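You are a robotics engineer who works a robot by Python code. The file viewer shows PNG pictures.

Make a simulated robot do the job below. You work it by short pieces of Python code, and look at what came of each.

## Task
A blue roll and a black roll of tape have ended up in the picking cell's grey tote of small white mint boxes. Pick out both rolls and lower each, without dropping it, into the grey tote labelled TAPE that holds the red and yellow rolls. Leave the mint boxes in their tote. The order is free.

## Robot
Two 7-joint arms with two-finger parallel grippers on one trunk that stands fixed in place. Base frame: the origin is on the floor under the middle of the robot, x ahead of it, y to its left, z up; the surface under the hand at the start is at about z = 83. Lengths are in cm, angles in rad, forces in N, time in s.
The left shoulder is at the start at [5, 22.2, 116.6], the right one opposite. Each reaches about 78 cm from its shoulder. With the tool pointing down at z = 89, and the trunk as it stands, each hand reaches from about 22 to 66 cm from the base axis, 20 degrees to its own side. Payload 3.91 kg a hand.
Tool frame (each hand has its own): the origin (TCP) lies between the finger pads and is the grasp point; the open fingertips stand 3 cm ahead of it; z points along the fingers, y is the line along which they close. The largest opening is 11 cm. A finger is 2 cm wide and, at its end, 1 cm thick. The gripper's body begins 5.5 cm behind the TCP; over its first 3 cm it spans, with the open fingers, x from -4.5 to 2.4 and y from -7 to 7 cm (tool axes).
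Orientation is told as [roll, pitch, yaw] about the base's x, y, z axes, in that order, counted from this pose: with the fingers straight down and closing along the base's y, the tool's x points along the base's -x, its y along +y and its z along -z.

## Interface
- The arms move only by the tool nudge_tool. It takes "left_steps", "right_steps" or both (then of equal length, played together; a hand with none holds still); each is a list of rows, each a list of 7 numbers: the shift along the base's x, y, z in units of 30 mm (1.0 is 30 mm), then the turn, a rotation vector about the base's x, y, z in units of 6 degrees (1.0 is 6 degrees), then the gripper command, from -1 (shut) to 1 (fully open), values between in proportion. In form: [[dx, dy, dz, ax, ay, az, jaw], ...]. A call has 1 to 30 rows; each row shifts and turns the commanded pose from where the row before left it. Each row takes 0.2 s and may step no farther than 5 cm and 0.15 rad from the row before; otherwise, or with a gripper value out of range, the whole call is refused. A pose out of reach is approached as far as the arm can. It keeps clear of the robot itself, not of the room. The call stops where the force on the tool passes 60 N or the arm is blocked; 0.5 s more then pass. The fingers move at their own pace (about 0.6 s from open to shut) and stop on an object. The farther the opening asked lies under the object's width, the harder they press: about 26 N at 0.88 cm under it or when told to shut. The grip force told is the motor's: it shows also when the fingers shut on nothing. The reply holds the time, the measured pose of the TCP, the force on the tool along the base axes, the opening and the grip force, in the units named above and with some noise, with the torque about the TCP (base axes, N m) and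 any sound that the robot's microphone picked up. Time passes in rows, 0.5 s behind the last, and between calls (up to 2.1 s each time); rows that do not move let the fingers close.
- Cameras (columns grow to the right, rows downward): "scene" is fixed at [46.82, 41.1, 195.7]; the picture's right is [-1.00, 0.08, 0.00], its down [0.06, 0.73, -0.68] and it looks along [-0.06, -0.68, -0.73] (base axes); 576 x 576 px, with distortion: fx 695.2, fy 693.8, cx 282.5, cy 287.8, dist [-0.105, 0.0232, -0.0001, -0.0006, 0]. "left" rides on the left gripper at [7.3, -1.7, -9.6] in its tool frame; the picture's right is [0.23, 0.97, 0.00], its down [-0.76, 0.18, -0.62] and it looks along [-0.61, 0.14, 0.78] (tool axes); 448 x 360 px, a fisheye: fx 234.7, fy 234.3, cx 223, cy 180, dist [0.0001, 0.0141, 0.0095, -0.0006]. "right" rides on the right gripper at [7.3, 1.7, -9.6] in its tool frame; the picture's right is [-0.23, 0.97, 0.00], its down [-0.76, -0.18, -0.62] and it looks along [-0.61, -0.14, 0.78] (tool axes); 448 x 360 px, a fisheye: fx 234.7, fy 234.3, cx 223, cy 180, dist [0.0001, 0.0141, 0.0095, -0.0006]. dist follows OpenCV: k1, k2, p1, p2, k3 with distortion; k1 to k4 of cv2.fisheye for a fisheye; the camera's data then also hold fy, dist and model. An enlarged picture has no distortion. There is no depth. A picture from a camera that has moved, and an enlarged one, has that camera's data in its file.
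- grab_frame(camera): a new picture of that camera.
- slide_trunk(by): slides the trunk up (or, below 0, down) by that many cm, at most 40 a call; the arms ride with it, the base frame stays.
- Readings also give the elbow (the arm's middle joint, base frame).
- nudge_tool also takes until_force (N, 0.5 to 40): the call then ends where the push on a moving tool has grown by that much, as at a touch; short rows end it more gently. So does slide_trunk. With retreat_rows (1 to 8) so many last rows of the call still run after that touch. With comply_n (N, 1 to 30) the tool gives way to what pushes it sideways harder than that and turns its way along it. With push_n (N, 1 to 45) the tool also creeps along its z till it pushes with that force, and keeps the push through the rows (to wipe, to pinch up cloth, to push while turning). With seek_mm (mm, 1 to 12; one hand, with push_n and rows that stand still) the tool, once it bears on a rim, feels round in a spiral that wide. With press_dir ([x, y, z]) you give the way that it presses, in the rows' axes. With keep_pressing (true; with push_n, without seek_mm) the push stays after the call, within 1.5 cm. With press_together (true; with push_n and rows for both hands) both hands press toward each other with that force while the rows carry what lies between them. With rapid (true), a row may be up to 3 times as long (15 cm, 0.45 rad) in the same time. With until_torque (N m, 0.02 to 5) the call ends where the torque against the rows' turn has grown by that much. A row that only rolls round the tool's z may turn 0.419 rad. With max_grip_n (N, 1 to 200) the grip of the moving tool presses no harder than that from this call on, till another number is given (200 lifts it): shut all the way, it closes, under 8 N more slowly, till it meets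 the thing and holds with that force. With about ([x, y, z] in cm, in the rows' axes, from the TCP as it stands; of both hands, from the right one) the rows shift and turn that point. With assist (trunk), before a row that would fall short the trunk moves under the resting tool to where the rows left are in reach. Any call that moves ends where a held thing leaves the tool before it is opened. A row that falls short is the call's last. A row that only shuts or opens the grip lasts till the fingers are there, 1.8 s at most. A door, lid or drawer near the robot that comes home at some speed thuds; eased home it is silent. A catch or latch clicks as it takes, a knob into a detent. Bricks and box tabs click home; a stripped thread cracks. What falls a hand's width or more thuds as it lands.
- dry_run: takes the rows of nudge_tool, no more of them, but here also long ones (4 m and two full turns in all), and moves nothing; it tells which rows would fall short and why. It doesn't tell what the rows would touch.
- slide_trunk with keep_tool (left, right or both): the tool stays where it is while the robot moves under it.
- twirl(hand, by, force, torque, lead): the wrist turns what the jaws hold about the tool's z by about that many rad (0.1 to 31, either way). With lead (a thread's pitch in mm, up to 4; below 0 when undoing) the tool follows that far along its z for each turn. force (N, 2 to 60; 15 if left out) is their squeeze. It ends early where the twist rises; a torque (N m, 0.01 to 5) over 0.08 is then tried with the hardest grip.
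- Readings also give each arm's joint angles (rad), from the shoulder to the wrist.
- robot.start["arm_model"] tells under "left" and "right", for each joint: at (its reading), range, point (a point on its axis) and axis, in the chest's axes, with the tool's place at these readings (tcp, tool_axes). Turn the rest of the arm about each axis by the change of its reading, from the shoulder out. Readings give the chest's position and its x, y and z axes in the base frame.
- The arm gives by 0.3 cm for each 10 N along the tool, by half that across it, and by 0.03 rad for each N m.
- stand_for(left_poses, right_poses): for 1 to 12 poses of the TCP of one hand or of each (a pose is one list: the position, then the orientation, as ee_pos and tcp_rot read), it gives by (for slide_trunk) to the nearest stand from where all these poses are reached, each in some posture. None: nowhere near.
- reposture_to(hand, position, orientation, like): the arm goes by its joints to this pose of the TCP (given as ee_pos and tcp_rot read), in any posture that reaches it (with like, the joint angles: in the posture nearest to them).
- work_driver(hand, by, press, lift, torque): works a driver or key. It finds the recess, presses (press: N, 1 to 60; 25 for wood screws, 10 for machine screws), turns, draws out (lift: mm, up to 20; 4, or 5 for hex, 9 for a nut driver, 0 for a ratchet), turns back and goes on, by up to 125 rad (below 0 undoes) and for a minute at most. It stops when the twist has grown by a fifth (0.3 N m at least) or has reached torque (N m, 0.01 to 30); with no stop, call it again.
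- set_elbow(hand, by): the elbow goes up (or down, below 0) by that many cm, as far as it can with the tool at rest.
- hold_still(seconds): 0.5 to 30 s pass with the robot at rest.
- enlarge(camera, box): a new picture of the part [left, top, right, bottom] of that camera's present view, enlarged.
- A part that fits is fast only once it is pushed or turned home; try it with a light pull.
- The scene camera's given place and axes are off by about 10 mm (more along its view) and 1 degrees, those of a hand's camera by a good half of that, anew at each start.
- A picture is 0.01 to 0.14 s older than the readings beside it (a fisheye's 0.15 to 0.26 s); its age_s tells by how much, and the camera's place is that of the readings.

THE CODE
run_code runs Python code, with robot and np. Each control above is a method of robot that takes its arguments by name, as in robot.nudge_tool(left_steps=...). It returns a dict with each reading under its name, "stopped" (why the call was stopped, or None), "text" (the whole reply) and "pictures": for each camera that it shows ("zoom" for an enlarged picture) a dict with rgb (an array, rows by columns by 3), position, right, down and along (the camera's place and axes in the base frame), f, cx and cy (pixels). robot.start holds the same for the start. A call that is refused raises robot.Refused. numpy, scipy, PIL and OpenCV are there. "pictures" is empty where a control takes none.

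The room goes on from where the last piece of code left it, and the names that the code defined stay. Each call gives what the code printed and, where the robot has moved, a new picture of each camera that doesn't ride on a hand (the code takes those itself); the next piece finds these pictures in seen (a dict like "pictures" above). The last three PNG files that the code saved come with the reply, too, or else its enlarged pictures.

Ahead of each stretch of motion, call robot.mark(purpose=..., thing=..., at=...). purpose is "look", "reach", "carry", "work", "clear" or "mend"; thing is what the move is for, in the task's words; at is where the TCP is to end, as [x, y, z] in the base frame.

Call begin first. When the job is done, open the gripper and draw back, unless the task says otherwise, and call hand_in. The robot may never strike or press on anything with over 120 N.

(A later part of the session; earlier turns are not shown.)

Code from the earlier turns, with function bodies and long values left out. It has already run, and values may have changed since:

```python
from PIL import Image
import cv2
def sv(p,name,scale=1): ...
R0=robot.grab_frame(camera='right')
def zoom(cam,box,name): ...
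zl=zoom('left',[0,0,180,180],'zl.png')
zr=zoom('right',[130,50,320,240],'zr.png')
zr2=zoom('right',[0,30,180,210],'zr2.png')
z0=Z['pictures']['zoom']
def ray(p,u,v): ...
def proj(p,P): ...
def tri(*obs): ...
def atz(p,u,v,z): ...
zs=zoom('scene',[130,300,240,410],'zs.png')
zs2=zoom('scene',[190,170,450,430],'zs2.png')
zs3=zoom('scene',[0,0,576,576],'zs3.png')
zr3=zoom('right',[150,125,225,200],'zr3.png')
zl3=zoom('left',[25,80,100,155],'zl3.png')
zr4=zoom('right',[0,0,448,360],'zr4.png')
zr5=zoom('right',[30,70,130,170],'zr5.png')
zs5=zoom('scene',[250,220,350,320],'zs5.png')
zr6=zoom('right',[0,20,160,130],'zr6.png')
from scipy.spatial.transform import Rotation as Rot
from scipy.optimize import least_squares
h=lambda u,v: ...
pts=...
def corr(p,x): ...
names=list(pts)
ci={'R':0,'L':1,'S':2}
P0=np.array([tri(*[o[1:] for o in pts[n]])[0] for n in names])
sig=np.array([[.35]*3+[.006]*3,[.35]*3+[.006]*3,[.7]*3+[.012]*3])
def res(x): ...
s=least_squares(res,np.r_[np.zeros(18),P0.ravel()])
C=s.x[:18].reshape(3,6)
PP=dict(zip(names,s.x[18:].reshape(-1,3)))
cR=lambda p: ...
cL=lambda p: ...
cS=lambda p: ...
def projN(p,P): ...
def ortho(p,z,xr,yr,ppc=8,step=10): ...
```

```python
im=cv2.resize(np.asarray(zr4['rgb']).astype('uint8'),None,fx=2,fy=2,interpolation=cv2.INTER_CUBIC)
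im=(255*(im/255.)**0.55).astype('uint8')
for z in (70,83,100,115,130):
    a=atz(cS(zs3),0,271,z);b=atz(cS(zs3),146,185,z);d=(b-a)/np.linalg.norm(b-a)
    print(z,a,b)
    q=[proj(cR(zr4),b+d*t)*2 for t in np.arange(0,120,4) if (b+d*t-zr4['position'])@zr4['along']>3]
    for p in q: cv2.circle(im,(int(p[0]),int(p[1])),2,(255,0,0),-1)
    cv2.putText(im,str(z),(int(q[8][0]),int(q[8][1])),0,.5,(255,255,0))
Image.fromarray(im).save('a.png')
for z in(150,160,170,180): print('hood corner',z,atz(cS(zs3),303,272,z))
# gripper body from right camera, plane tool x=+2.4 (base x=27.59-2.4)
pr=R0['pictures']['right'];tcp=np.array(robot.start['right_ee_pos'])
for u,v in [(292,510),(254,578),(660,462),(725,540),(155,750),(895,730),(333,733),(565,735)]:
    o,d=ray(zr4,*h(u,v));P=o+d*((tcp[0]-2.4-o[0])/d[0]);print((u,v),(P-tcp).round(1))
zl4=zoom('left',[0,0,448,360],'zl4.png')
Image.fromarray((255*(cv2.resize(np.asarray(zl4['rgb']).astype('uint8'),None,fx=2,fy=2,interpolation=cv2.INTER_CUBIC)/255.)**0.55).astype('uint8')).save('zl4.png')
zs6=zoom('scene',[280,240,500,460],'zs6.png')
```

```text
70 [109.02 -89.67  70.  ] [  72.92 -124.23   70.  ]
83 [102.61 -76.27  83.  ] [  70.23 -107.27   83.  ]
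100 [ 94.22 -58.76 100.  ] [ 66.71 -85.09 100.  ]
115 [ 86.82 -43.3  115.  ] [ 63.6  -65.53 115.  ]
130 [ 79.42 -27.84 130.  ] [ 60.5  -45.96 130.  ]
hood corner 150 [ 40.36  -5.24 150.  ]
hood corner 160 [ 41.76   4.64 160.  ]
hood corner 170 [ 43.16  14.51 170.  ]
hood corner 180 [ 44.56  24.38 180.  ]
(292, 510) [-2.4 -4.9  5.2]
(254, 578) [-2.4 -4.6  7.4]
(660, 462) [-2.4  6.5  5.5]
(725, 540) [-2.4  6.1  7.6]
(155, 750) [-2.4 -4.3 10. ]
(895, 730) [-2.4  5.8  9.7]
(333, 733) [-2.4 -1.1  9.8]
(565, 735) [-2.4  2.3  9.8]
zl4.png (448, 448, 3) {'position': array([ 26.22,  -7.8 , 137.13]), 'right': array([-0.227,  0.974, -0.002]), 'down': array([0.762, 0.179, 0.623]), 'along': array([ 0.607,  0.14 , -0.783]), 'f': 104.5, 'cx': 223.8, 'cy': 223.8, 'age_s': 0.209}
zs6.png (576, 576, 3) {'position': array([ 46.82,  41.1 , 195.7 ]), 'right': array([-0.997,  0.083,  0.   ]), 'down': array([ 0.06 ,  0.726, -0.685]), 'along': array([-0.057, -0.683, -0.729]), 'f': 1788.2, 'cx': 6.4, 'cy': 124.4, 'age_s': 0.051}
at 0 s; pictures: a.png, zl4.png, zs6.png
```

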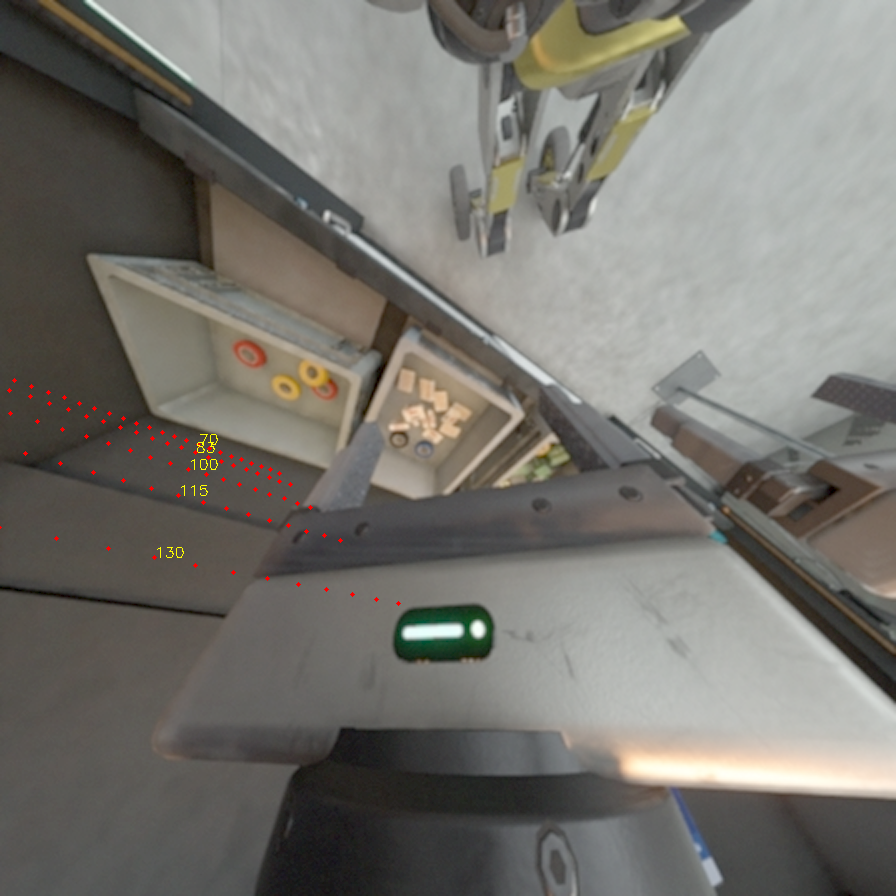

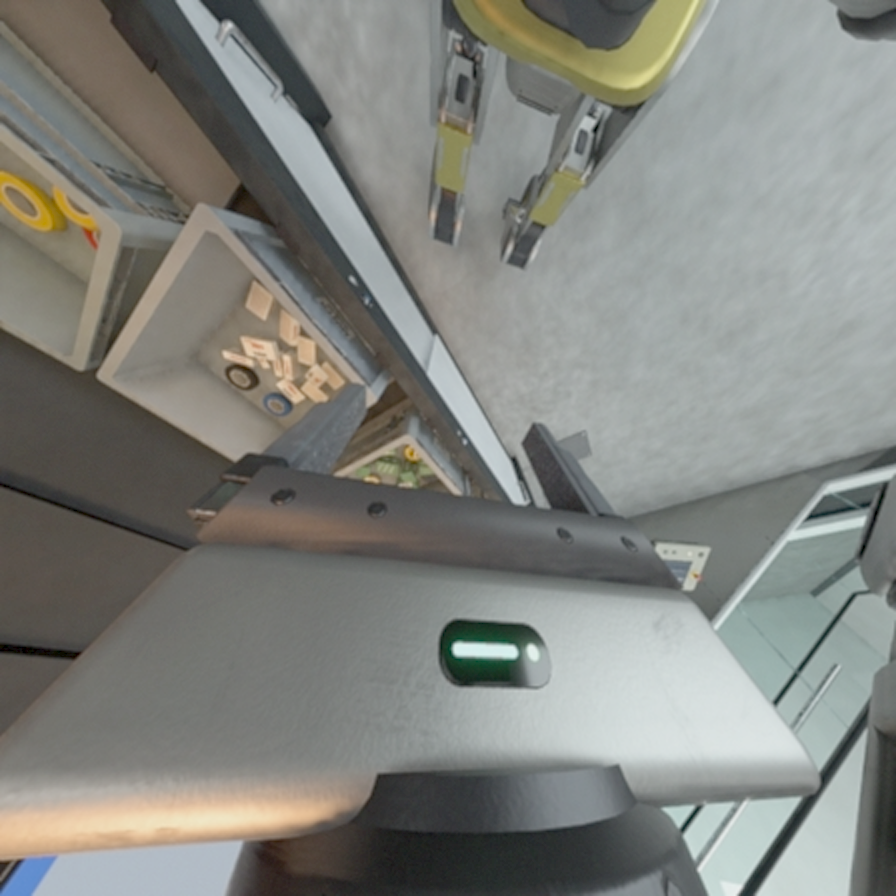

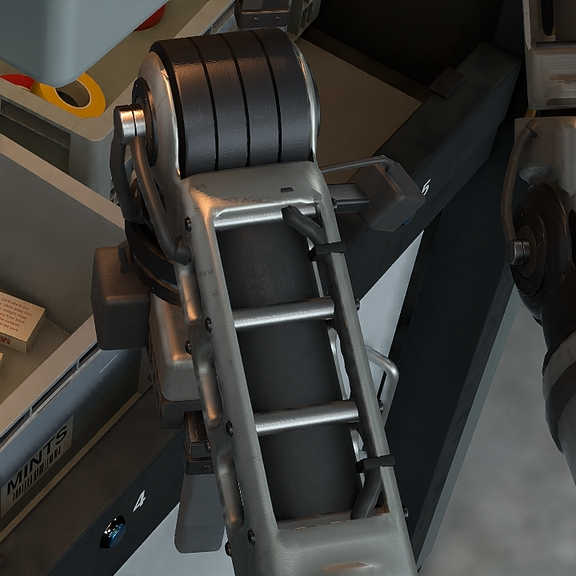

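```python
A=np.array([26,-38,0.]);U=np.array([.7071,-.7071,0]);W=np.array([.7071,.7071,0])
def sec(p,u,v):
    o,d=ray(p,u,v);return round((o-A)@U,1),round(o[2],1),round(np.degrees(np.arctan2(d[2],d@U)),2)
for nm,p,ll in [('R',cR(zr4),[(40,468),(150,497),(280,530),(0,590),(225,615),(170,420),(40,468)]),('L',cL(zl4),[(0,482),(190,548),(0,648),(78,652)])]:
    for u,v in ll: print(nm,(u,v),sec(p,*h(u,v)))
for u,v in [(0,271),(146,185),(0,237),(120,168),(0,205),(98,155)]: print('S',(u,v),sec(cS(zs3),u,v))
R_DOWN=np.diag([-1.,1,-1])
def Rz(a): return Rot.from_euler('z',a,degrees=True)
def ori(yaw,lean): return Rz(yaw)*Rot.from_euler('y',-lean,degrees=True)
def axes(R): return R.as_matrix()@R_DOWN
print(axes(ori(-30,15)))
def rows_line(p0,R0_,p1,R1,n,j):
    rv=(R1*R0_.inv()).as_rotvec()
    return [list((np.array(p1)-p0)/3/n)+list(np.degrees(rv)/6/n)+[j] for i in range(n)]
p0=np.array(robot.start['right_ee_pos']);Rs=Rot.from_euler('xyz',robot.start['right_tcp_rot'])
for nm,c,yaw,lean in [('black',[56.6,-53.3,84.5],-33,15),('blue',[62.6,-46.4,84.5],-25,20)]:
    R=ori(yaw,lean);g=np.array(c)-axes(R)[:,2]*2.1
    rows=rows_line(p0,Rs,g+[0,0,19],R,12,.5)+rows_line(g+[0,0,19],R,g,R,6,.5)
    print(nm,g,robot.dry_run(right_steps=rows)['text'])
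    print(robot.stand_for(right_poses=[list(g)+list(R.as_euler('xyz'))])['text'])
```

```text
R (40, 468) (np.float64(-11.4), np.float64(141.2), np.float64(-23.61))
R (150, 497) (np.float64(-11.4), np.float64(141.2), np.float64(-23.51))
R (280, 530) (np.float64(-11.4), np.float64(141.2), np.float64(-23.58))
R (0, 590) (np.float64(-11.4), np.float64(141.2), np.float64(-9.27))
R (225, 615) (np.float64(-11.4), np.float64(141.2), np.float64(-9.62))
R (170, 420) (np.float64(-11.4), np.float64(141.2), np.float64(-36.8))
R (40, 468) (np.float64(-11.4), np.float64(141.2), np.float64(-23.61))
L (0, 482) (np.float64(-21.2), np.float64(136.8), np.float64(-17.0))
L (190, 548) (np.float64(-21.2), np.float64(136.8), np.float64(-17.01))
L (0, 648) (np.float64(-21.2), np.float64(136.8), np.float64(-4.11))
L (78, 652) (np.float64(-21.2), np.float64(136.8), np.float64(-4.37))
S (0, 271) (np.float64(-40.6), np.float64(196.1), np.float64(-42.86))
S (146, 185) (np.float64(-40.6), np.float64(196.1), np.float64(-43.09))
S (0, 237) (np.float64(-40.6), np.float64(196.1), np.float64(-40.55))
S (120, 168) (np.float64(-40.6), np.float64(196.1), np.float64(-40.58))
S (0, 205) (np.float64(-40.6), np.float64(196.1), np.float64(-38.35))
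S (98, 155) (np.float64(-40.6), np.float64(196.1), np.float64(-38.64))
[[-0.837  0.5    0.224]
 [ 0.483  0.866 -0.129]
 [-0.259 -0.    -0.966]]
black [ 56.144 -53.004  86.528] right hand would fall short: row 16, 17, 18 (row 16: joint 1, 2, 7 at its end (1 is at the shoulder); short by 0.8 cm and 0.0 rad; another posture of the arm reaches the last pose; with assist the robot looks for a place from which the rows are in reach)
by: -10.0
blue [ 61.949 -46.096  86.473] right hand would fall short: row 15, 16, 17, 18 (row 15: joint 1, 2 at its end (1 is at the shoulder); short by 1.9 cm and 0.0 rad; another posture of the arm reaches the last pose; with assist the robot looks for a place from which the rows are in reach)
by: -10.0
at 0 s; pictures: scene
```

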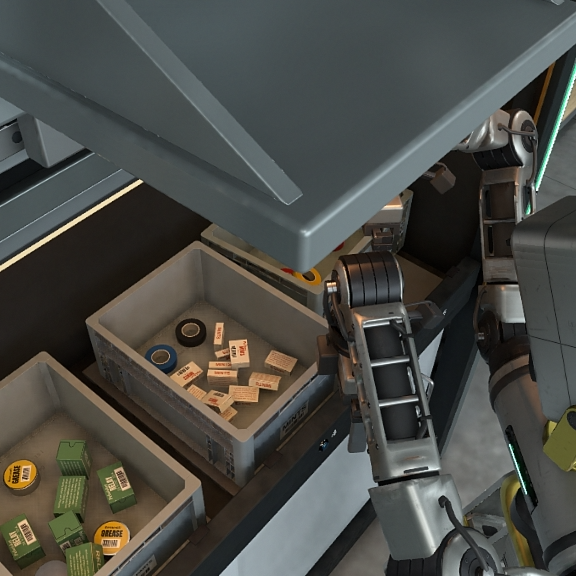

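```python
M=robot.start['arm_model']['right'];q_at=np.array(M['at']);lim=np.array(M['range']);PT=np.array(M['point']);AX=np.array(M['axis']);AX/=np.linalg.norm(AX,axis=1)[:,None]
def fk(q,cz=116.62):
    R=np.eye(3);t=np.zeros(3);pts=[];Rs_=[]
    for i in range(7):
        pts.append(R@PT[i]+t)
        Ri=Rot.from_rotvec(AX[i]*(q[i]-q_at[i])).as_matrix()
        t=R@(PT[i]-Ri@PT[i])+t;R=R@Ri;Rs_.append(R)
    off=np.array([0,0,cz])
    return R@np.array(M['tcp'])+t+off,Rot.from_matrix(R),np.array(pts)+off
def ik(p,R,q0,cz=116.62,w=0.02):
    def r(q):
        a,b,_=fk(q,cz);return np.r_[a-p,30*(b*R.inv()).as_rotvec(),w*(q-q0)]
    s=least_squares(r,np.clip(q0,lim[:,0]+1e-3,lim[:,1]-1e-3),bounds=(lim[:,0],lim[:,1]))
    return s.x,np.linalg.norm(s.fun[:6])
rng=np.random.default_rng(0)
R=ori(-33,15);g=np.array([56.6,-53.3,84.5])-axes(R)[:,2]*2.1
for cz in(116.62,104):
  print('cz',cz);out=[]
  for i in range(25):
    q,e=ik(g,R,rng.uniform(lim[:,0],lim[:,1]),cz)
    if e<.05: out.append((q,fk(q,cz)[2][3]))
  for q,el in sorted(out,key=lambda t:-t[1][2]): print(q,el)
```

```text
cz 116.62
[ 1.68   0.349  2.566  0.743 -2.443 -0.788 -0.229] [ 32.617 -33.402 117.953]
[1.68  0.348 2.566 0.743 0.699 0.788 2.912] [ 32.618 -33.398 117.949]
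[1.669 0.333 2.521 0.743 0.761 0.801 2.893] [ 32.768 -33.048 117.71 ]
[ 1.669  0.77  -2.523  0.743  2.235 -0.835  0.373] [ 27.222 -42.105 117.178]
[ 1.583  0.247  2.232  0.743 -2.005 -0.901 -0.344] [ 33.48  -31.027 115.726]
[ 1.528  0.857 -2.079  0.743 -1.295  0.954 -2.691] [ 25.746 -43.566 114.768]
[ 1.44   0.881 -1.849  0.743  1.677 -1.017  0.465] [ 25.181 -43.944 113.408]
[ 1.382  0.889 -1.708  0.743 -1.562  1.055 -2.674] [ 24.896 -44.063 112.55 ]
[ 1.444  0.177  1.859  0.743 -1.581 -1.055 -0.386] [ 33.648 -29.351 112.386]
[ 1.338  0.891 -1.6    0.743 -1.635  1.084 -2.675] [ 24.71  -44.098 111.89 ]
[1.415 0.17  1.788 0.742 1.636 1.085 2.756] [ 33.58  -29.177 111.696]
[ 1.13   0.859 -1.08   0.743 -1.978  1.221 -2.711] [ 24.188 -43.604 108.617]
[1.235 0.171 1.349 0.742 2.081 1.26  2.813] [ 32.521 -29.189 107.483]
[ 0.97   0.757 -0.566  0.743  0.793 -1.351  0.34 ] [ 24.416 -41.863 105.366]
[ 0.942  0.718 -0.432  0.743  0.685 -1.382  0.306] [ 24.638 -41.163 104.578]
[ 0.921  0.676 -0.303  0.743 -2.565  1.408 -2.873] [ 24.931 -40.38  103.874]
[ 0.901  0.543  0.063  0.743  0.24  -1.464  0.14 ] [ 26.171 -37.695 102.413]
[ 0.907  0.503  0.165  0.743  0.14  -1.472  0.099] [ 26.623 -36.849 102.2  ]
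cz 104
[-1.048  2.562 -0.042  0.871  2.83  -0.899  0.174] [ 27.52  -38.599 114.68 ]
[2.007 0.336 2.566 0.871 0.465 0.919 2.98 ] [ 30.851 -33.042 114.203]
[-1.152  2.302  0.634  0.871  2.083 -1.077  0.434] [ 24.611 -43.582 110.968]
[-1.152  2.302  0.634  0.871  2.083 -1.077  0.434] [ 24.61  -43.583 110.968]
[ 1.787  0.152  1.988  0.871 -1.931 -1.137 -0.388] [ 33.632 -28.537 109.456]
[ 1.874  0.913 -2.189  0.871  1.836 -1.177  0.479] [ 23.944 -44.768 108.71 ]
[1.696 0.123 1.793 0.871 1.426 1.231 2.728] [ 34.12  -27.791 107.232]
[ 1.753  0.951 -1.913  0.871 -1.488  1.259 -2.647] [ 23.64  -45.34  106.746]
[ 1.701  0.96  -1.803  0.871  1.585 -1.292  0.496] [ 23.577 -45.47  105.97 ]
[1.619 0.112 1.632 0.871 1.596 1.31  2.723] [ 34.322 -27.515 105.298]
[ 1.649  0.965 -1.693  0.871  1.519 -1.323  0.495] [ 23.544 -45.547 105.203]
[ 1.589  0.111  1.57   0.871 -1.481 -1.341 -0.417] [ 34.35  -27.491 104.547]
[1.555 0.112 1.498 0.871 1.735 1.377 2.729] [ 34.347 -27.524 103.666]
[ 1.476  0.959 -1.335  0.871  1.307 -1.424  0.479] [ 23.64  -45.466 102.702]
[ 1.159  0.808 -0.529  0.871 -2.385  1.646 -2.795] [ 25.2   -43.034  97.054]
[ 1.086  0.572  0.06   0.871  0.188 -1.761  0.121] [ 28.014 -38.417  94.125]
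at 0 s; pictures: none, as the robot has not moved
```

```python
qn=np.array([1.5,0.86,-2.0,0.74,-1.35,0.97,-2.69])
for nm,c,yaw,lean in [('black',[56.6,-53.3,84.5],-33,15),('black',[56.6,-53.3,84.5],-45,15),('black',[56.6,-53.3,84.5],-20,15),('blue',[62.6,-46.4,84.5],-25,20),('T1',[41.2,-70.1,84.5],-42,15),('T1',[41.2,-70.1,84.5],-53,15),('T2',[23.3,-71.6,84.5],-125,20),('T2',[23.3,-71.6,84.5],-125,15)]:
    R=ori(yaw,lean);g=np.array(c)-axes(R)[:,2]*2.1
    for dz in(0,20):
        q,e=ik(g+[0,0,dz],R,qn+[dz*.02,0,0,0,0,0,0]);print(nm,yaw,lean,dz,q,round(e,3),fk(q)[2][3])
qs=np.array(robot.start['right_joint angles'])
R=ori(-33,15);g=np.array([56.6,-53.3,84.5])-axes(R)[:,2]*2.1
pre=g-axes(R)[:,2]*22
for j3 in(-1.2,-1.6,-2.0):
    q,e=ik(pre,R,np.array([2.0,1.0,j3,1.0,-1.5,1.3,-2.6]))
    print('pre',pre,q,e)
    for t in np.linspace(0,1,9):
        a,b,pp=fk(qs+(q-qs)*t);print('  ',a.round(1),axes(b)[:,2].round(2),'elbow',pp[3].round(0),'wrist',pp[5].round(0))
```

```text
black -33 15 0 [ 1.5    0.866 -2.004  0.743 -1.352  0.975 -2.685] 0.0 [ 25.547 -43.716 114.327]
black -33 15 20 [ 1.973  0.893 -2.097  0.811 -1.362  1.358 -2.699] 0.0 [ 23.812 -44.31  123.526]
black -45 15 0 [ 1.51   0.833 -2.038  0.723 -1.377  1.    -2.444] 0.0 [ 26.249 -43.032 114.422]
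black -45 15 20 [ 1.974  0.86  -2.125  0.793 -1.378  1.377 -2.479] 0.0 [ 24.472 -43.649 123.773]
black -20 15 0 [ 1.478  0.888 -1.954  0.731 -1.307  0.969 -2.971] 0.0 [ 25.062 -44.133 114.002]
black -20 15 20 [ 1.96   0.916 -2.059  0.8   -1.331  1.353 -2.956] 0.0 [ 23.434 -44.736 123.159]
blue -25 20 0 [ 1.479  0.689 -1.996  0.672 -1.384  0.899 -2.69 ] 0.0 [ 28.952 -39.731 113.593]
blue -25 20 20 [ 1.911  0.731 -2.066  0.769 -1.354  1.255 -2.707] 0.0 [ 27.312 -40.772 123.514]
T1 -42 15 0 [ 1.458  1.269 -1.979  0.755 -1.252  0.942 -2.962] 0.0 [ 15.44  -50.087 114.638]
T1 -42 15 20 [ 2.14   1.311 -2.068  0.822 -1.562  1.45  -2.93 ] 0.0 [ 13.392 -50.525 120.855]
T1 -53 15 0 [ 1.483  1.254 -2.015  0.767 -1.308  0.952 -2.715] 0.0 [ 15.884 -49.929 114.805]
T1 -53 15 20 [ 2.145  1.295 -2.093  0.832 -1.592  1.458 -2.714] 0.0 [ 13.76  -50.375 121.1  ]
T2 -125 20 0 [ 1.487  1.639 -1.947  1.211 -1.761  1.22  -1.287] 0.0 [  4.783 -52.035 115.903]
T2 -125 20 20 [ 2.003  1.696 -1.655  1.27  -2.097  1.92  -1.529] 0.0 [  3.51  -51.995 115.751]
T2 -125 15 0 [ 1.484  1.65  -1.935  1.164 -1.656  1.198 -1.381] 0.0 [  4.45  -52.032 115.956]
T2 -125 15 20 [ 2.016  1.693 -1.634  1.211 -2.039  1.918 -1.566] 0.0 [  3.575 -51.999 115.804]
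pre [ 51.369 -49.903 107.779] [ 1.762  1.132 -1.526  1.239 -1.729  1.599 -2.477] 1.2256209567923015e-05
   [ 27.6 -29.4 131.3] [-0. -0. -1.] elbow [  5. -43. 138.] wrist [ 28. -29. 150.]
   [ 28.3 -37.8 130.6] [ 0.14  0.1  -0.98] elbow [  2. -46. 134.] wrist [ 26. -40. 149.]
   [ 29.  -45.2 127.4] [ 0.24  0.18 -0.95] elbow [  0. -49. 129.] wrist [ 24. -49. 146.]
   [ 30.5 -50.5 122.3] [ 0.29  0.24 -0.93] elbow [  1. -51. 125.] wrist [ 25. -55. 140.]
   [ 33.4 -53.2 116.5] [ 0.3   0.27 -0.92] elbow [  3. -52. 120.] wrist [ 28. -58. 134.]
   [ 37.5 -53.5 111.3] [ 0.27  0.26 -0.93] elbow [  7. -52. 118.] wrist [ 32. -59. 129.]
   [ 42.2 -52.3 107.7] [ 0.23  0.2  -0.95] elbow [ 11. -51. 116.] wrist [ 38. -56. 126.]
   [ 47.  -50.8 106.4] [ 0.21  0.07 -0.98] elbow [ 15. -50. 117.] wrist [ 43. -52. 125.]
   [ 51.4 -49.9 107.8] [ 0.22 -0.14 -0.97] elbow [ 19. -48. 119.] wrist [ 47. -47. 126.]
pre [ 51.369 -49.903 107.779] [ 1.925  1.127 -1.773  1.239 -1.631  1.527 -2.469] 1.2080015838284133e-05
   [ 27.6 -29.4 131.3] [-0. -0. -1.] elbow [  5. -43. 138.] wrist [ 28. -29. 150.]
   [ 28.2 -38.  130.5] [ 0.14  0.12 -0.98] elbow [  2. -46. 134.] wrist [ 26. -40. 149.]
   [ 28.9 -45.4 126.9] [ 0.25  0.21 -0.95] elbow [ -0. -49. 129.] wrist [ 24. -49. 145.]
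   [ 30.5 -50.4 121.4] [ 0.3   0.28 -0.91] elbow [  0. -51. 124.] wrist [ 25. -56. 139.]
   [ 33.7 -52.6 115.3] [ 0.3   0.32 -0.9 ] elbow [  3. -52. 120.] wrist [ 28. -59. 132.]
   [ 38.1 -52.4 110. ] [ 0.27  0.32 -0.91] elbow [  7. -52. 117.] wrist [ 33. -58. 127.]
   [ 42.9 -51.  106.7] [ 0.23  0.25 -0.94] elbow [ 11. -51. 117.] wrist [ 39. -56. 125.]
   [ 47.4 -49.7 105.7] [ 0.2   0.09 -0.97] elbow [ 15. -50. 118.] wrist [ 44. -52. 124.]
   [ 51.4 -49.9 107.8] [ 0.22 -0.14 -0.97] elbow [ 19. -48. 121.] wrist [ 47. -47. 126.]
pre [ 51.369 -49.903 107.779] [ 2.085  1.103 -2.023  1.239 -1.526  1.451 -2.469] 1.2012131795870071e-05
   [ 27.6 -29.4 131.3] [-0. -0. -1.] elbow [  5. -43. 138.] wrist [ 28. -29. 150.]
   [ 28.1 -38.2 130.2] [ 0.14  0.14 -0.98] elbow [  1. -46. 134.] wrist [ 25. -41. 149.]
   [ 28.8 -45.6 126.3] [ 0.25  0.25 -0.93] elbow [ -0. -49. 129.] wrist [ 24. -50. 144.]
   [ 30.8 -50.2 120.3] [ 0.3   0.34 -0.89] elbow [  0. -51. 124.] wrist [ 25. -57. 137.]
   [ 34.4 -51.7 113.9] [ 0.3   0.39 -0.87] elbow [  3. -52. 119.] wrist [ 29. -59. 130.]
   [ 39.  -50.9 108.7] [ 0.26  0.38 -0.89] elbow [  7. -52. 117.] wrist [ 34. -58. 126.]
   [ 43.8 -49.2 105.6] [ 0.22  0.3  -0.93] elbow [ 12. -51. 117.] wrist [ 40. -55. 123.]
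   [ 48.  -48.4 105. ] [ 0.2   0.12 -0.97] elbow [ 16. -50. 119.] wrist [ 44. -51. 124.]
   [ 51.4 -49.9 107.8] [ 0.22 -0.14 -0.97] elbow [ 19. -48. 123.] wrist [ 47. -47. 126.]
at 0 s; pictures: none, as the robot has not moved
```

```python
def bright(p,name,s=1,gm=.6): Image.fromarray((255*(cv2.resize(np.asarray(p['rgb']).astype('uint8'),None,fx=s,fy=s,interpolation=cv2.INTER_CUBIC)/255.)**gm).astype('uint8')).save(name)
zs7=zoom('scene',[346,30,576,260],'zs7.png');bright(zs7,'zs7.png',1.5)
zs8=zoom('scene',[346,160,576,390],'zs8.png');bright(zs8,'zs8.png',1.5)
bright(zr6,'zr6b.png',2,.5)
```

```text
zs7.png (576, 576, 3) {'position': array([ 46.82,  41.1 , 195.7 ]), 'right': array([-0.997,  0.083,  0.   ]), 'down': array([ 0.06 ,  0.726, -0.685]), 'along': array([-0.057, -0.683, -0.729]), 'f': 1667.3, 'cx': -152.7, 'cy': 641.8, 'age_s': 0.051}
zs8.png (576, 576, 3) {'position': array([ 46.82,  41.1 , 195.7 ]), 'right': array([-0.997,  0.083,  0.   ]), 'down': array([ 0.06 ,  0.726, -0.685]), 'along': array([-0.057, -0.683, -0.729]), 'f': 1690.6, 'cx': -154.6, 'cy': 319.8, 'age_s': 0.051}
at 0 s; pictures: zs7.png, zs8.png, zr6b.png
```

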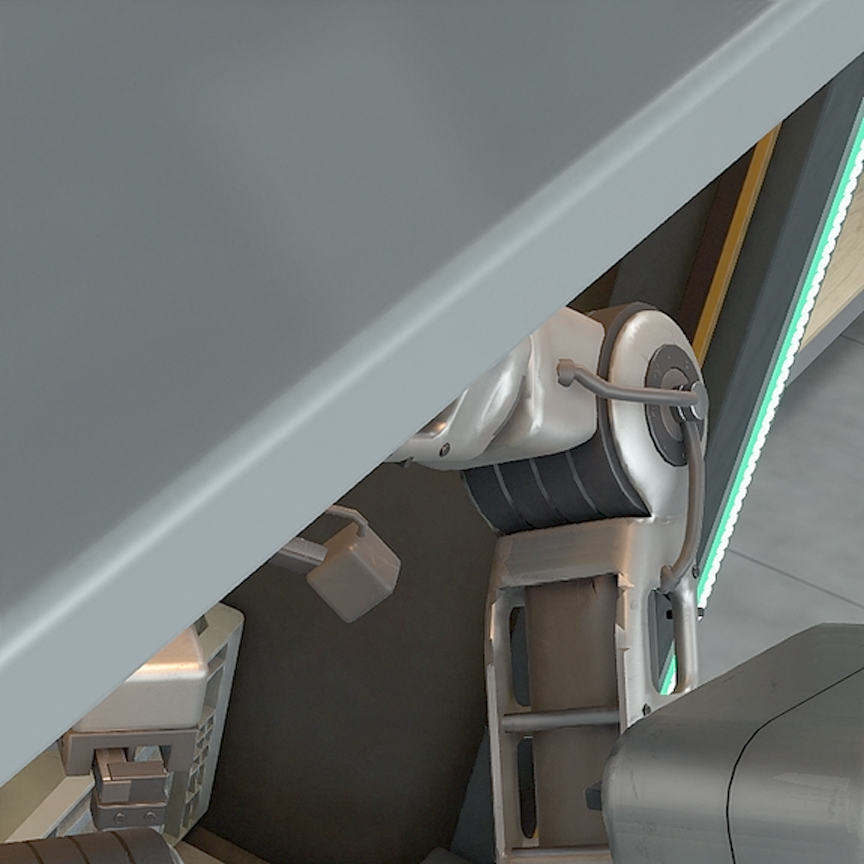

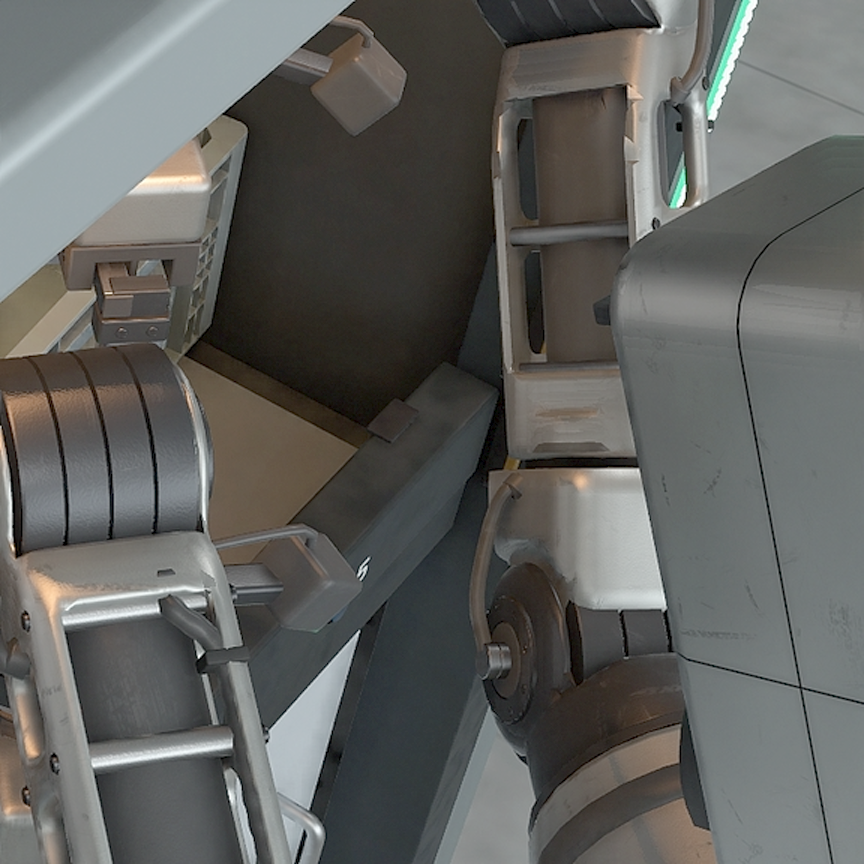

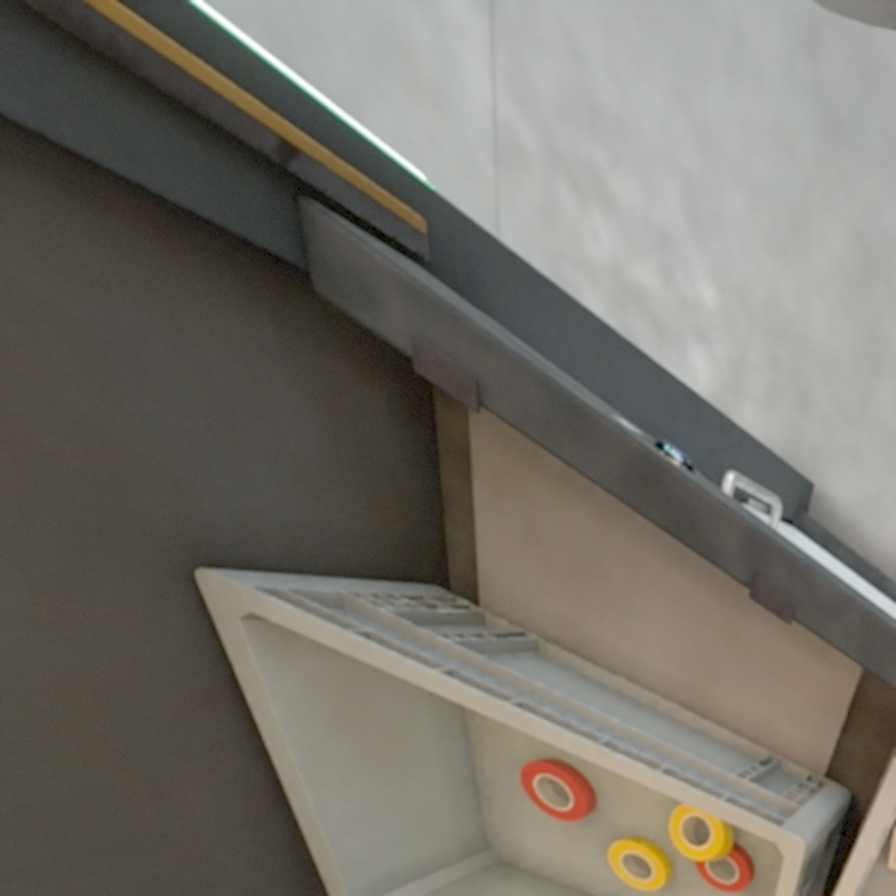

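```python
def vert(*obs):
    A_=np.zeros((2,2));b=np.zeros(2)
    for o_ in obs:
        o,d=ray(*o_);d=d[:2]/np.linalg.norm(d[:2]);Mx=np.eye(2)-np.outer(d,d);A_+=Mx;b+=Mx@o[:2]
    return np.linalg.solve(A_,b)
k=lambda u,v:((u-.25)/1.5,(v-.25)/1.5)
print('orange',vert((cR(zr6),*h(97,2)),(cS(zs7),*k(768,140))),vert((cR(zr6),*h(420,222)),(cS(zs7),*k(702,345))))
print('green',vert((cR(zr6),*h(198,2)),(cS(zs7),*k(858,150))),vert((cR(zr6),*h(425,180)),(cS(zs7),*k(706,595))))
print('beam end',tri((cR(zr6),*h(313,287)),(cS(zs8),*k(445,362))),tri((cR(zr6),*h(300,197)),(cS(zs8),*k(497,390))))
print('tote corner',tri((cR(zr6),*h(196,570)),(cS(zs8),*k(246,126))))
print('elbow px',proj(cS(zs7),robot.start['right_elbow'])*1.5, 'scale px/cm',1.5*1667/((np.array(robot.start['right_elbow'])-zs7['position'])@zs7['along']))
print('cam px',proj(cS(zs7),pr['position'])*1.5)
```

```text
orange [ -5.207 -56.53 ] [ -5.187 -56.354]
green [-11.703 -60.417] [-12.952 -61.831]
beam end (array([ -3.21, -62.93,  94.54]), [0.62, 0.62]) (array([ -5.46, -60.32,  94.7 ]), [0.57, 0.57])
tote corner (array([  -3.25, -107.88,   76.04]), [0.2, 0.2])
elbow px [606.283 418.702] scale px/cm 24.57773693447062
cam px [340.231 608.157]
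at 0 s; pictures: none, as the robot has not moved
```

```python
zs9=zoom('scene',[230,360,360,490],'zs9.png');bright(zs9,'zs9.png',1.5,.5)
zr9=zoom('right',[175,20,315,160],'zr9.png');bright(zr9,'zr9.png',2,.5)
zl9=zoom('left',[85,15,205,135],'zl9.png');bright(zl9,'zl9.png',2,.5)
```

```text
zs9.png (576, 576, 3) {'position': array([ 46.82,  41.1 , 195.7 ]), 'right': array([-0.997,  0.083,  0.   ]), 'down': array([ 0.06 ,  0.726, -0.685]), 'along': array([-0.057, -0.683, -0.729]), 'f': 3027.9, 'cx': 232.7, 'cy': -315.7, 'age_s': 0.051}
zr9.png (448, 448, 3) {'position': array([ 20.31, -27.7 , 140.97]), 'right': array([ 0.226,  0.974, -0.001]), 'down': array([ 0.762, -0.176,  0.624]), 'along': array([ 0.607, -0.141, -0.782]), 'f': 578.3, 'cx': 152.1, 'cy': 497.4, 'age_s': 0.198}
zl9.png (448, 448, 3) {'position': array([ 26.22,  -7.8 , 137.13]), 'right': array([-0.227,  0.974, -0.002]), 'down': array([0.762, 0.179, 0.623]), 'along': array([ 0.607,  0.14 , -0.783]), 'f': 573.5, 'cx': 479.8, 'cy': 559.5, 'age_s': 0.209}
at 0 s; pictures: zs9.png, zr9.png, zl9.png
```

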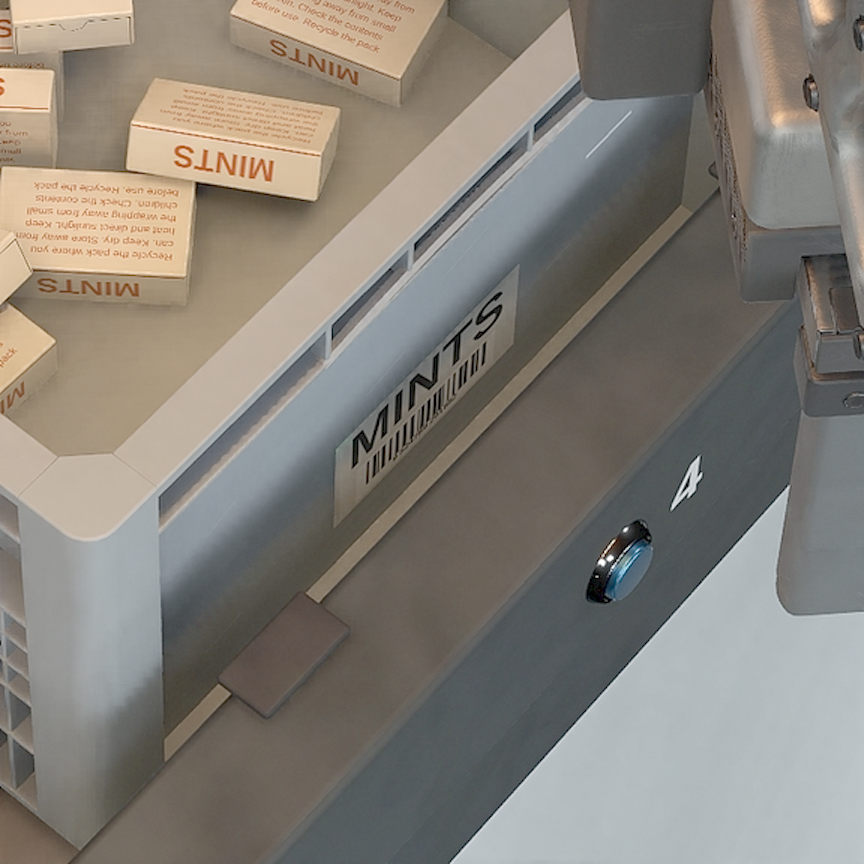

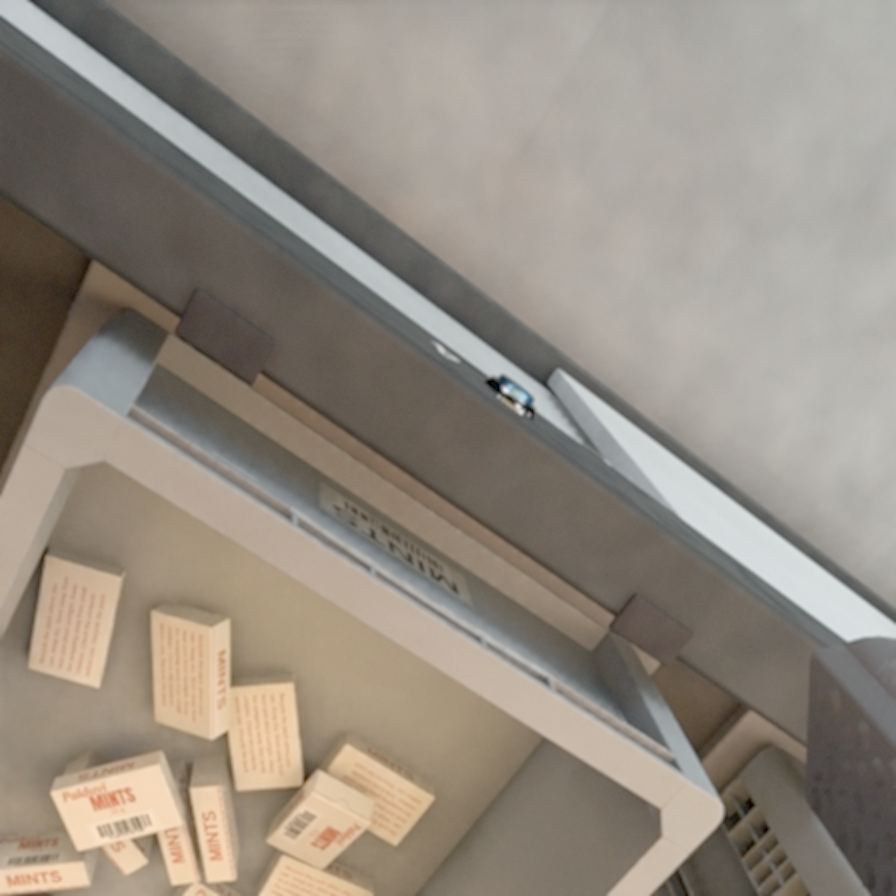

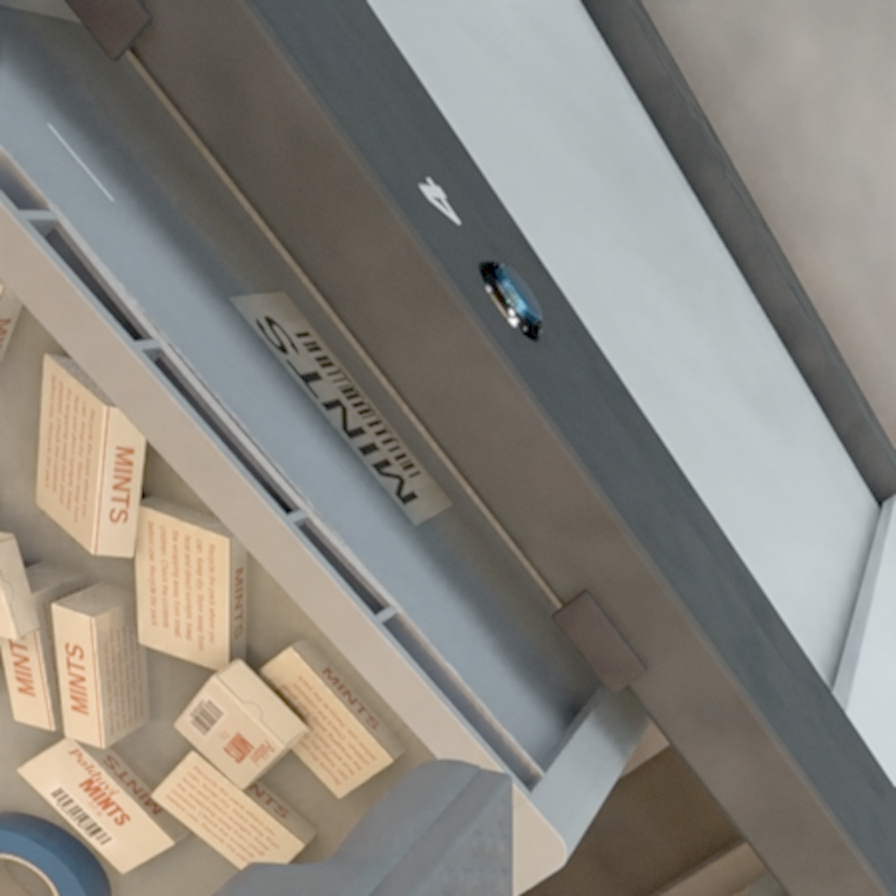

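```python
pts.pop('btn4',None)
pts.update({
'tab1':[('R',zr9,*h(610,630)),('L',zl9,*h(553,615)),('S',zs9,*k(300,592))],
'tab2':[('R',zr9,*h(635,594)),('L',zl9,*h(585,591)),('S',zs9,*k(350,628))],
'tab3':[('R',zr9,*h(692,634)),('L',zl9,*h(643,669)),('S',zs9,*k(267,715))],
'lab1':[('R',zr9,*h(470,607)),('L',zl9,*h(415,525)),('S',zs9,*k(335,449))],
'lab2':[('R',zr9,*h(319,508)),('L',zl9,*h(230,297)),('S',zs9,*k(520,264))],
'lab3':[('R',zr9,*h(320,478)),('L',zl9,*h(286,292)),('S',zs9,*k(513,343))],
'rib1':[('R',zr9,*h(551,687)),('L',zl9,*h(379,621)),('S',zs9,*k(328,325))],
'rib2':[('R',zr9,*h(482,643)),('L',zl9,*h(290,518)),('S',zs9,*k(411,243))],
'rib3':[('R',zr9,*h(372,572)),('L',zl9,*h(138,347)),('S',zs9,*k(532,122))],
'ribL':[('R',zr9,*h(680,772)),('L',zl9,*h(530,795)),('S',zs9,*k(160,496))],
'rib4':[('R',zr9,*h(295,521)),('L',zl9,*h(22,215))],
})
names=list(pts)
P0=np.array([tri(*[o[1:] for o in pts[n]])[0] for n in names])
def res(x):
    c=x[:18].reshape(3,6);P=x[18:].reshape(-1,3);r=list((c/sig).ravel())
    for n,Pn in zip(names,P):
        for cam,p,u,v in pts[n]:
            r+=list((proj(corr(p,c[ci[cam]]),Pn)-[u,v])/(1. if n not in('yel1','f1') else 3))
    D=dict(zip(names,P))
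    r+=[(D['rib4'][2]-D['ribL'][2])/.15,(D['black'][2]-D['yel2'][2])/.2,(D['blue'][2]-D['black'][2])/.1]
    return np.array(r)
s=least_squares(res,np.r_[np.zeros(18),P0.ravel()],loss='soft_l1',f_scale=2)
C=s.x[:18].reshape(3,6);PP=dict(zip(names,s.x[18:].reshape(-1,3)))
print(C,s.cost)
for n in names: print(n,PP[n])
print('orange',vert((cR(zr6),*h(97,2)),(cS(zs7),*k(768,140))),vert((cR(zr6),*h(420,222)),(cS(zs7),*k(702,345))))
zt=PP['tab2'][2]-.3
print('beam end',atz(cR(zr6),*h(313,287),zt),atz(cS(zs8),*k(445,362),zt),atz(cR(zr6),*h(300,197),zt),atz(cS(zs8),*k(497,390),zt))
print('tote corner',atz(cR(zr6),*h(196,570),100),atz(cS(zs8),*k(246,126),100))
```

```text
[[ 0.009  0.048  0.036 -0.001 -0.001 -0.004]
 [ 0.103 -0.096 -0.048  0.005  0.     0.004]
 [-0.468  0.193  0.049 -0.011  0.011 -0.007]] 74.39602372581089
black [ 55.746 -52.432  86.932]
blue [ 61.729 -45.843  86.912]
f1 [ 53.142 -41.744  87.102]
f2 [ 55.459 -44.489  86.61 ]
f3 [ 59.835 -40.932  86.677]
f4 [ 57.644 -38.258  86.711]
s1 [ 48.882 -52.328  88.654]
s2 [ 50.366 -52.583  88.591]
s3 [ 51.056 -46.898  88.597]
s4 [ 49.525 -46.689  88.623]
t1 [ 44.397 -46.217  90.326]
t2 [ 47.997 -46.225  90.154]
t3 [ 47.729 -40.473  89.883]
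t4 [ 44.245 -40.69   90.019]
yel1 [ 30.046 -65.421  87.909]
yel2 [ 32.23  -75.634  86.92 ]
tab1 [ 41.115 -19.428  93.1  ]
tab2 [ 39.936 -18.306  93.074]
tab3 [ 42.227 -16.069  93.03 ]
lab1 [ 39.72  -24.912  90.99 ]
lab2 [ 34.103 -30.38   91.042]
lab3 [ 34.131 -30.34   87.179]
rib1 [ 40.133 -22.882  99.872]
rib2 [ 37.799 -25.199  99.835]
rib3 [ 34.306 -28.602  99.975]
ribL [ 44.658 -18.262 100.014]
rib4 [ 31.958 -30.818 100.022]
orange [ -9.492 -61.156] [ -9.089 -60.468]
beam end [ -4.57 -63.98  92.77] [ -4.39 -63.76  92.77] [ -6.93 -61.43  92.77] [ -6.79 -61.18  92.77]
tote corner [  5.47 -77.89 100.  ] [  5.53 -77.78 100.  ]
at 0 s; pictures: none, as the robot has not moved
```

```python
Rk=ori(-33,15);gk=np.array([56.4,-53.1,84.6])-axes(Rk)[:,2]*2.1
pre=np.array([51.5,-50.0,112.])
q,e=ik(pre,Rk,np.array([1.95,1.0,-1.85,1.0,-1.5,1.4,-2.6]));print(q,e)
path=[fk(qs+(q-qs)*t) for t in np.linspace(0,1,21)]
print('min z',min(a[2] for a,b,pp in path),'post',min(np.linalg.norm(pp[3][:2]-[-9,-60.5]) for a,b,pp in path))
def st(r):
    print('stopped',r['stopped'],'t',r['time']);
    for k_ in('right_ee_pos','right_tcp_rot','right_contact_force','right_gripper_width','right_grasp_force','right_joint angles','right_elbow','chest position'): print(' ',k_,r.get(k_))
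    for l in r['text'].splitlines():
        if 'sound' in l.lower() or 'hear' in l.lower(): print(l)
robot.mark(purpose='reach',thing='black roll of tape',at=[float(x) for x in gk])
r=robot.reposture_to(hand='right',position=list(pre),orientation=list(Rk.as_euler('xyz')),like=list(q))
print(r['text'])
R1=robot.grab_frame(camera='right')['pictures']['right'];sv(R1,'r1.png',2)
c=proj(R1,[59,-50,85.5]);print(c)
za=zoom('right',[int(c[0]-65),max(0,int(c[1]-65)),int(c[0]+65),max(0,int(c[1]-65))+130],'za.png');bright(za,'za.png',2,.7)
zb=zoom('right',[0,0,448,360],'zb.png');bright(zb,'zb.png',2,.7)
```

```text
[ 2.07   1.071 -1.873  1.164 -1.569  1.581 -2.51 ] 9.26790433619029e-06
min z 107.987402683012 post 13.505334893727309
time: 4.4
left_ee_pos: [33.57, -6.15, 127.44]
left_tcp_rot: [0.001, 0.0, 0.0]
left_contact_force: [0.1, 0.8, -0.1]
left_ft_torque: [0.0, -0.01, -0.03]
left_gripper_width: 11.0
left_grasp_force: 0.1
left_joint angles: [2.168, -0.031, -1.262, 1.227, 2.087, -1.993, 1.468]
left_elbow: [29.31, 19.55, 133.87]
right_ee_pos: [51.53, -50.08, 112.0]
right_tcp_rot: [0.004, -0.258, -0.575]
right_contact_force: [0.5, 0.1, -0.6]
right_ft_torque: [-0.02, -0.01, 0.0]
right_gripper_width: 11.01
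right_grasp_force: 0.0
right_joint angles: [2.028, 1.077, -1.806, 1.159, -1.593, 1.599, -2.517]
right_elbow: [19.24, -47.65, 122.8]
trunk travel left (down, up): [-40.8, 7.4]
chest position: [0.04, -0.03, 116.73]
chest axes: [[1.0, 0.0, 0.0001], [0.0, 1.0, -0.0001], [-0.0001, 0.0001, 1.0]]
[247.052  60.147]
za.png (448, 448, 3) {'position': array([ 44.4 , -43.42, 119.42]), 'right': array([0.713, 0.699, 0.063]), 'down': array([ 0.386, -0.466,  0.796]), 'along': array([ 0.586, -0.543, -0.602]), 'f': 561.3, 'cx': 144.9, 'cy': 570.0, 'age_s': 0.224}
zb.png (448, 448, 3) {'position': array([ 44.4 , -43.42, 119.42]), 'right': array([0.713, 0.699, 0.063]), 'down': array([ 0.386, -0.466,  0.796]), 'along': array([ 0.586, -0.543, -0.602]), 'f': 104.5, 'cx': 223.8, 'cy': 223.8, 'age_s': 0.224}
at 4 s; pictures: scene, r1.png, za.png, zb.png
```

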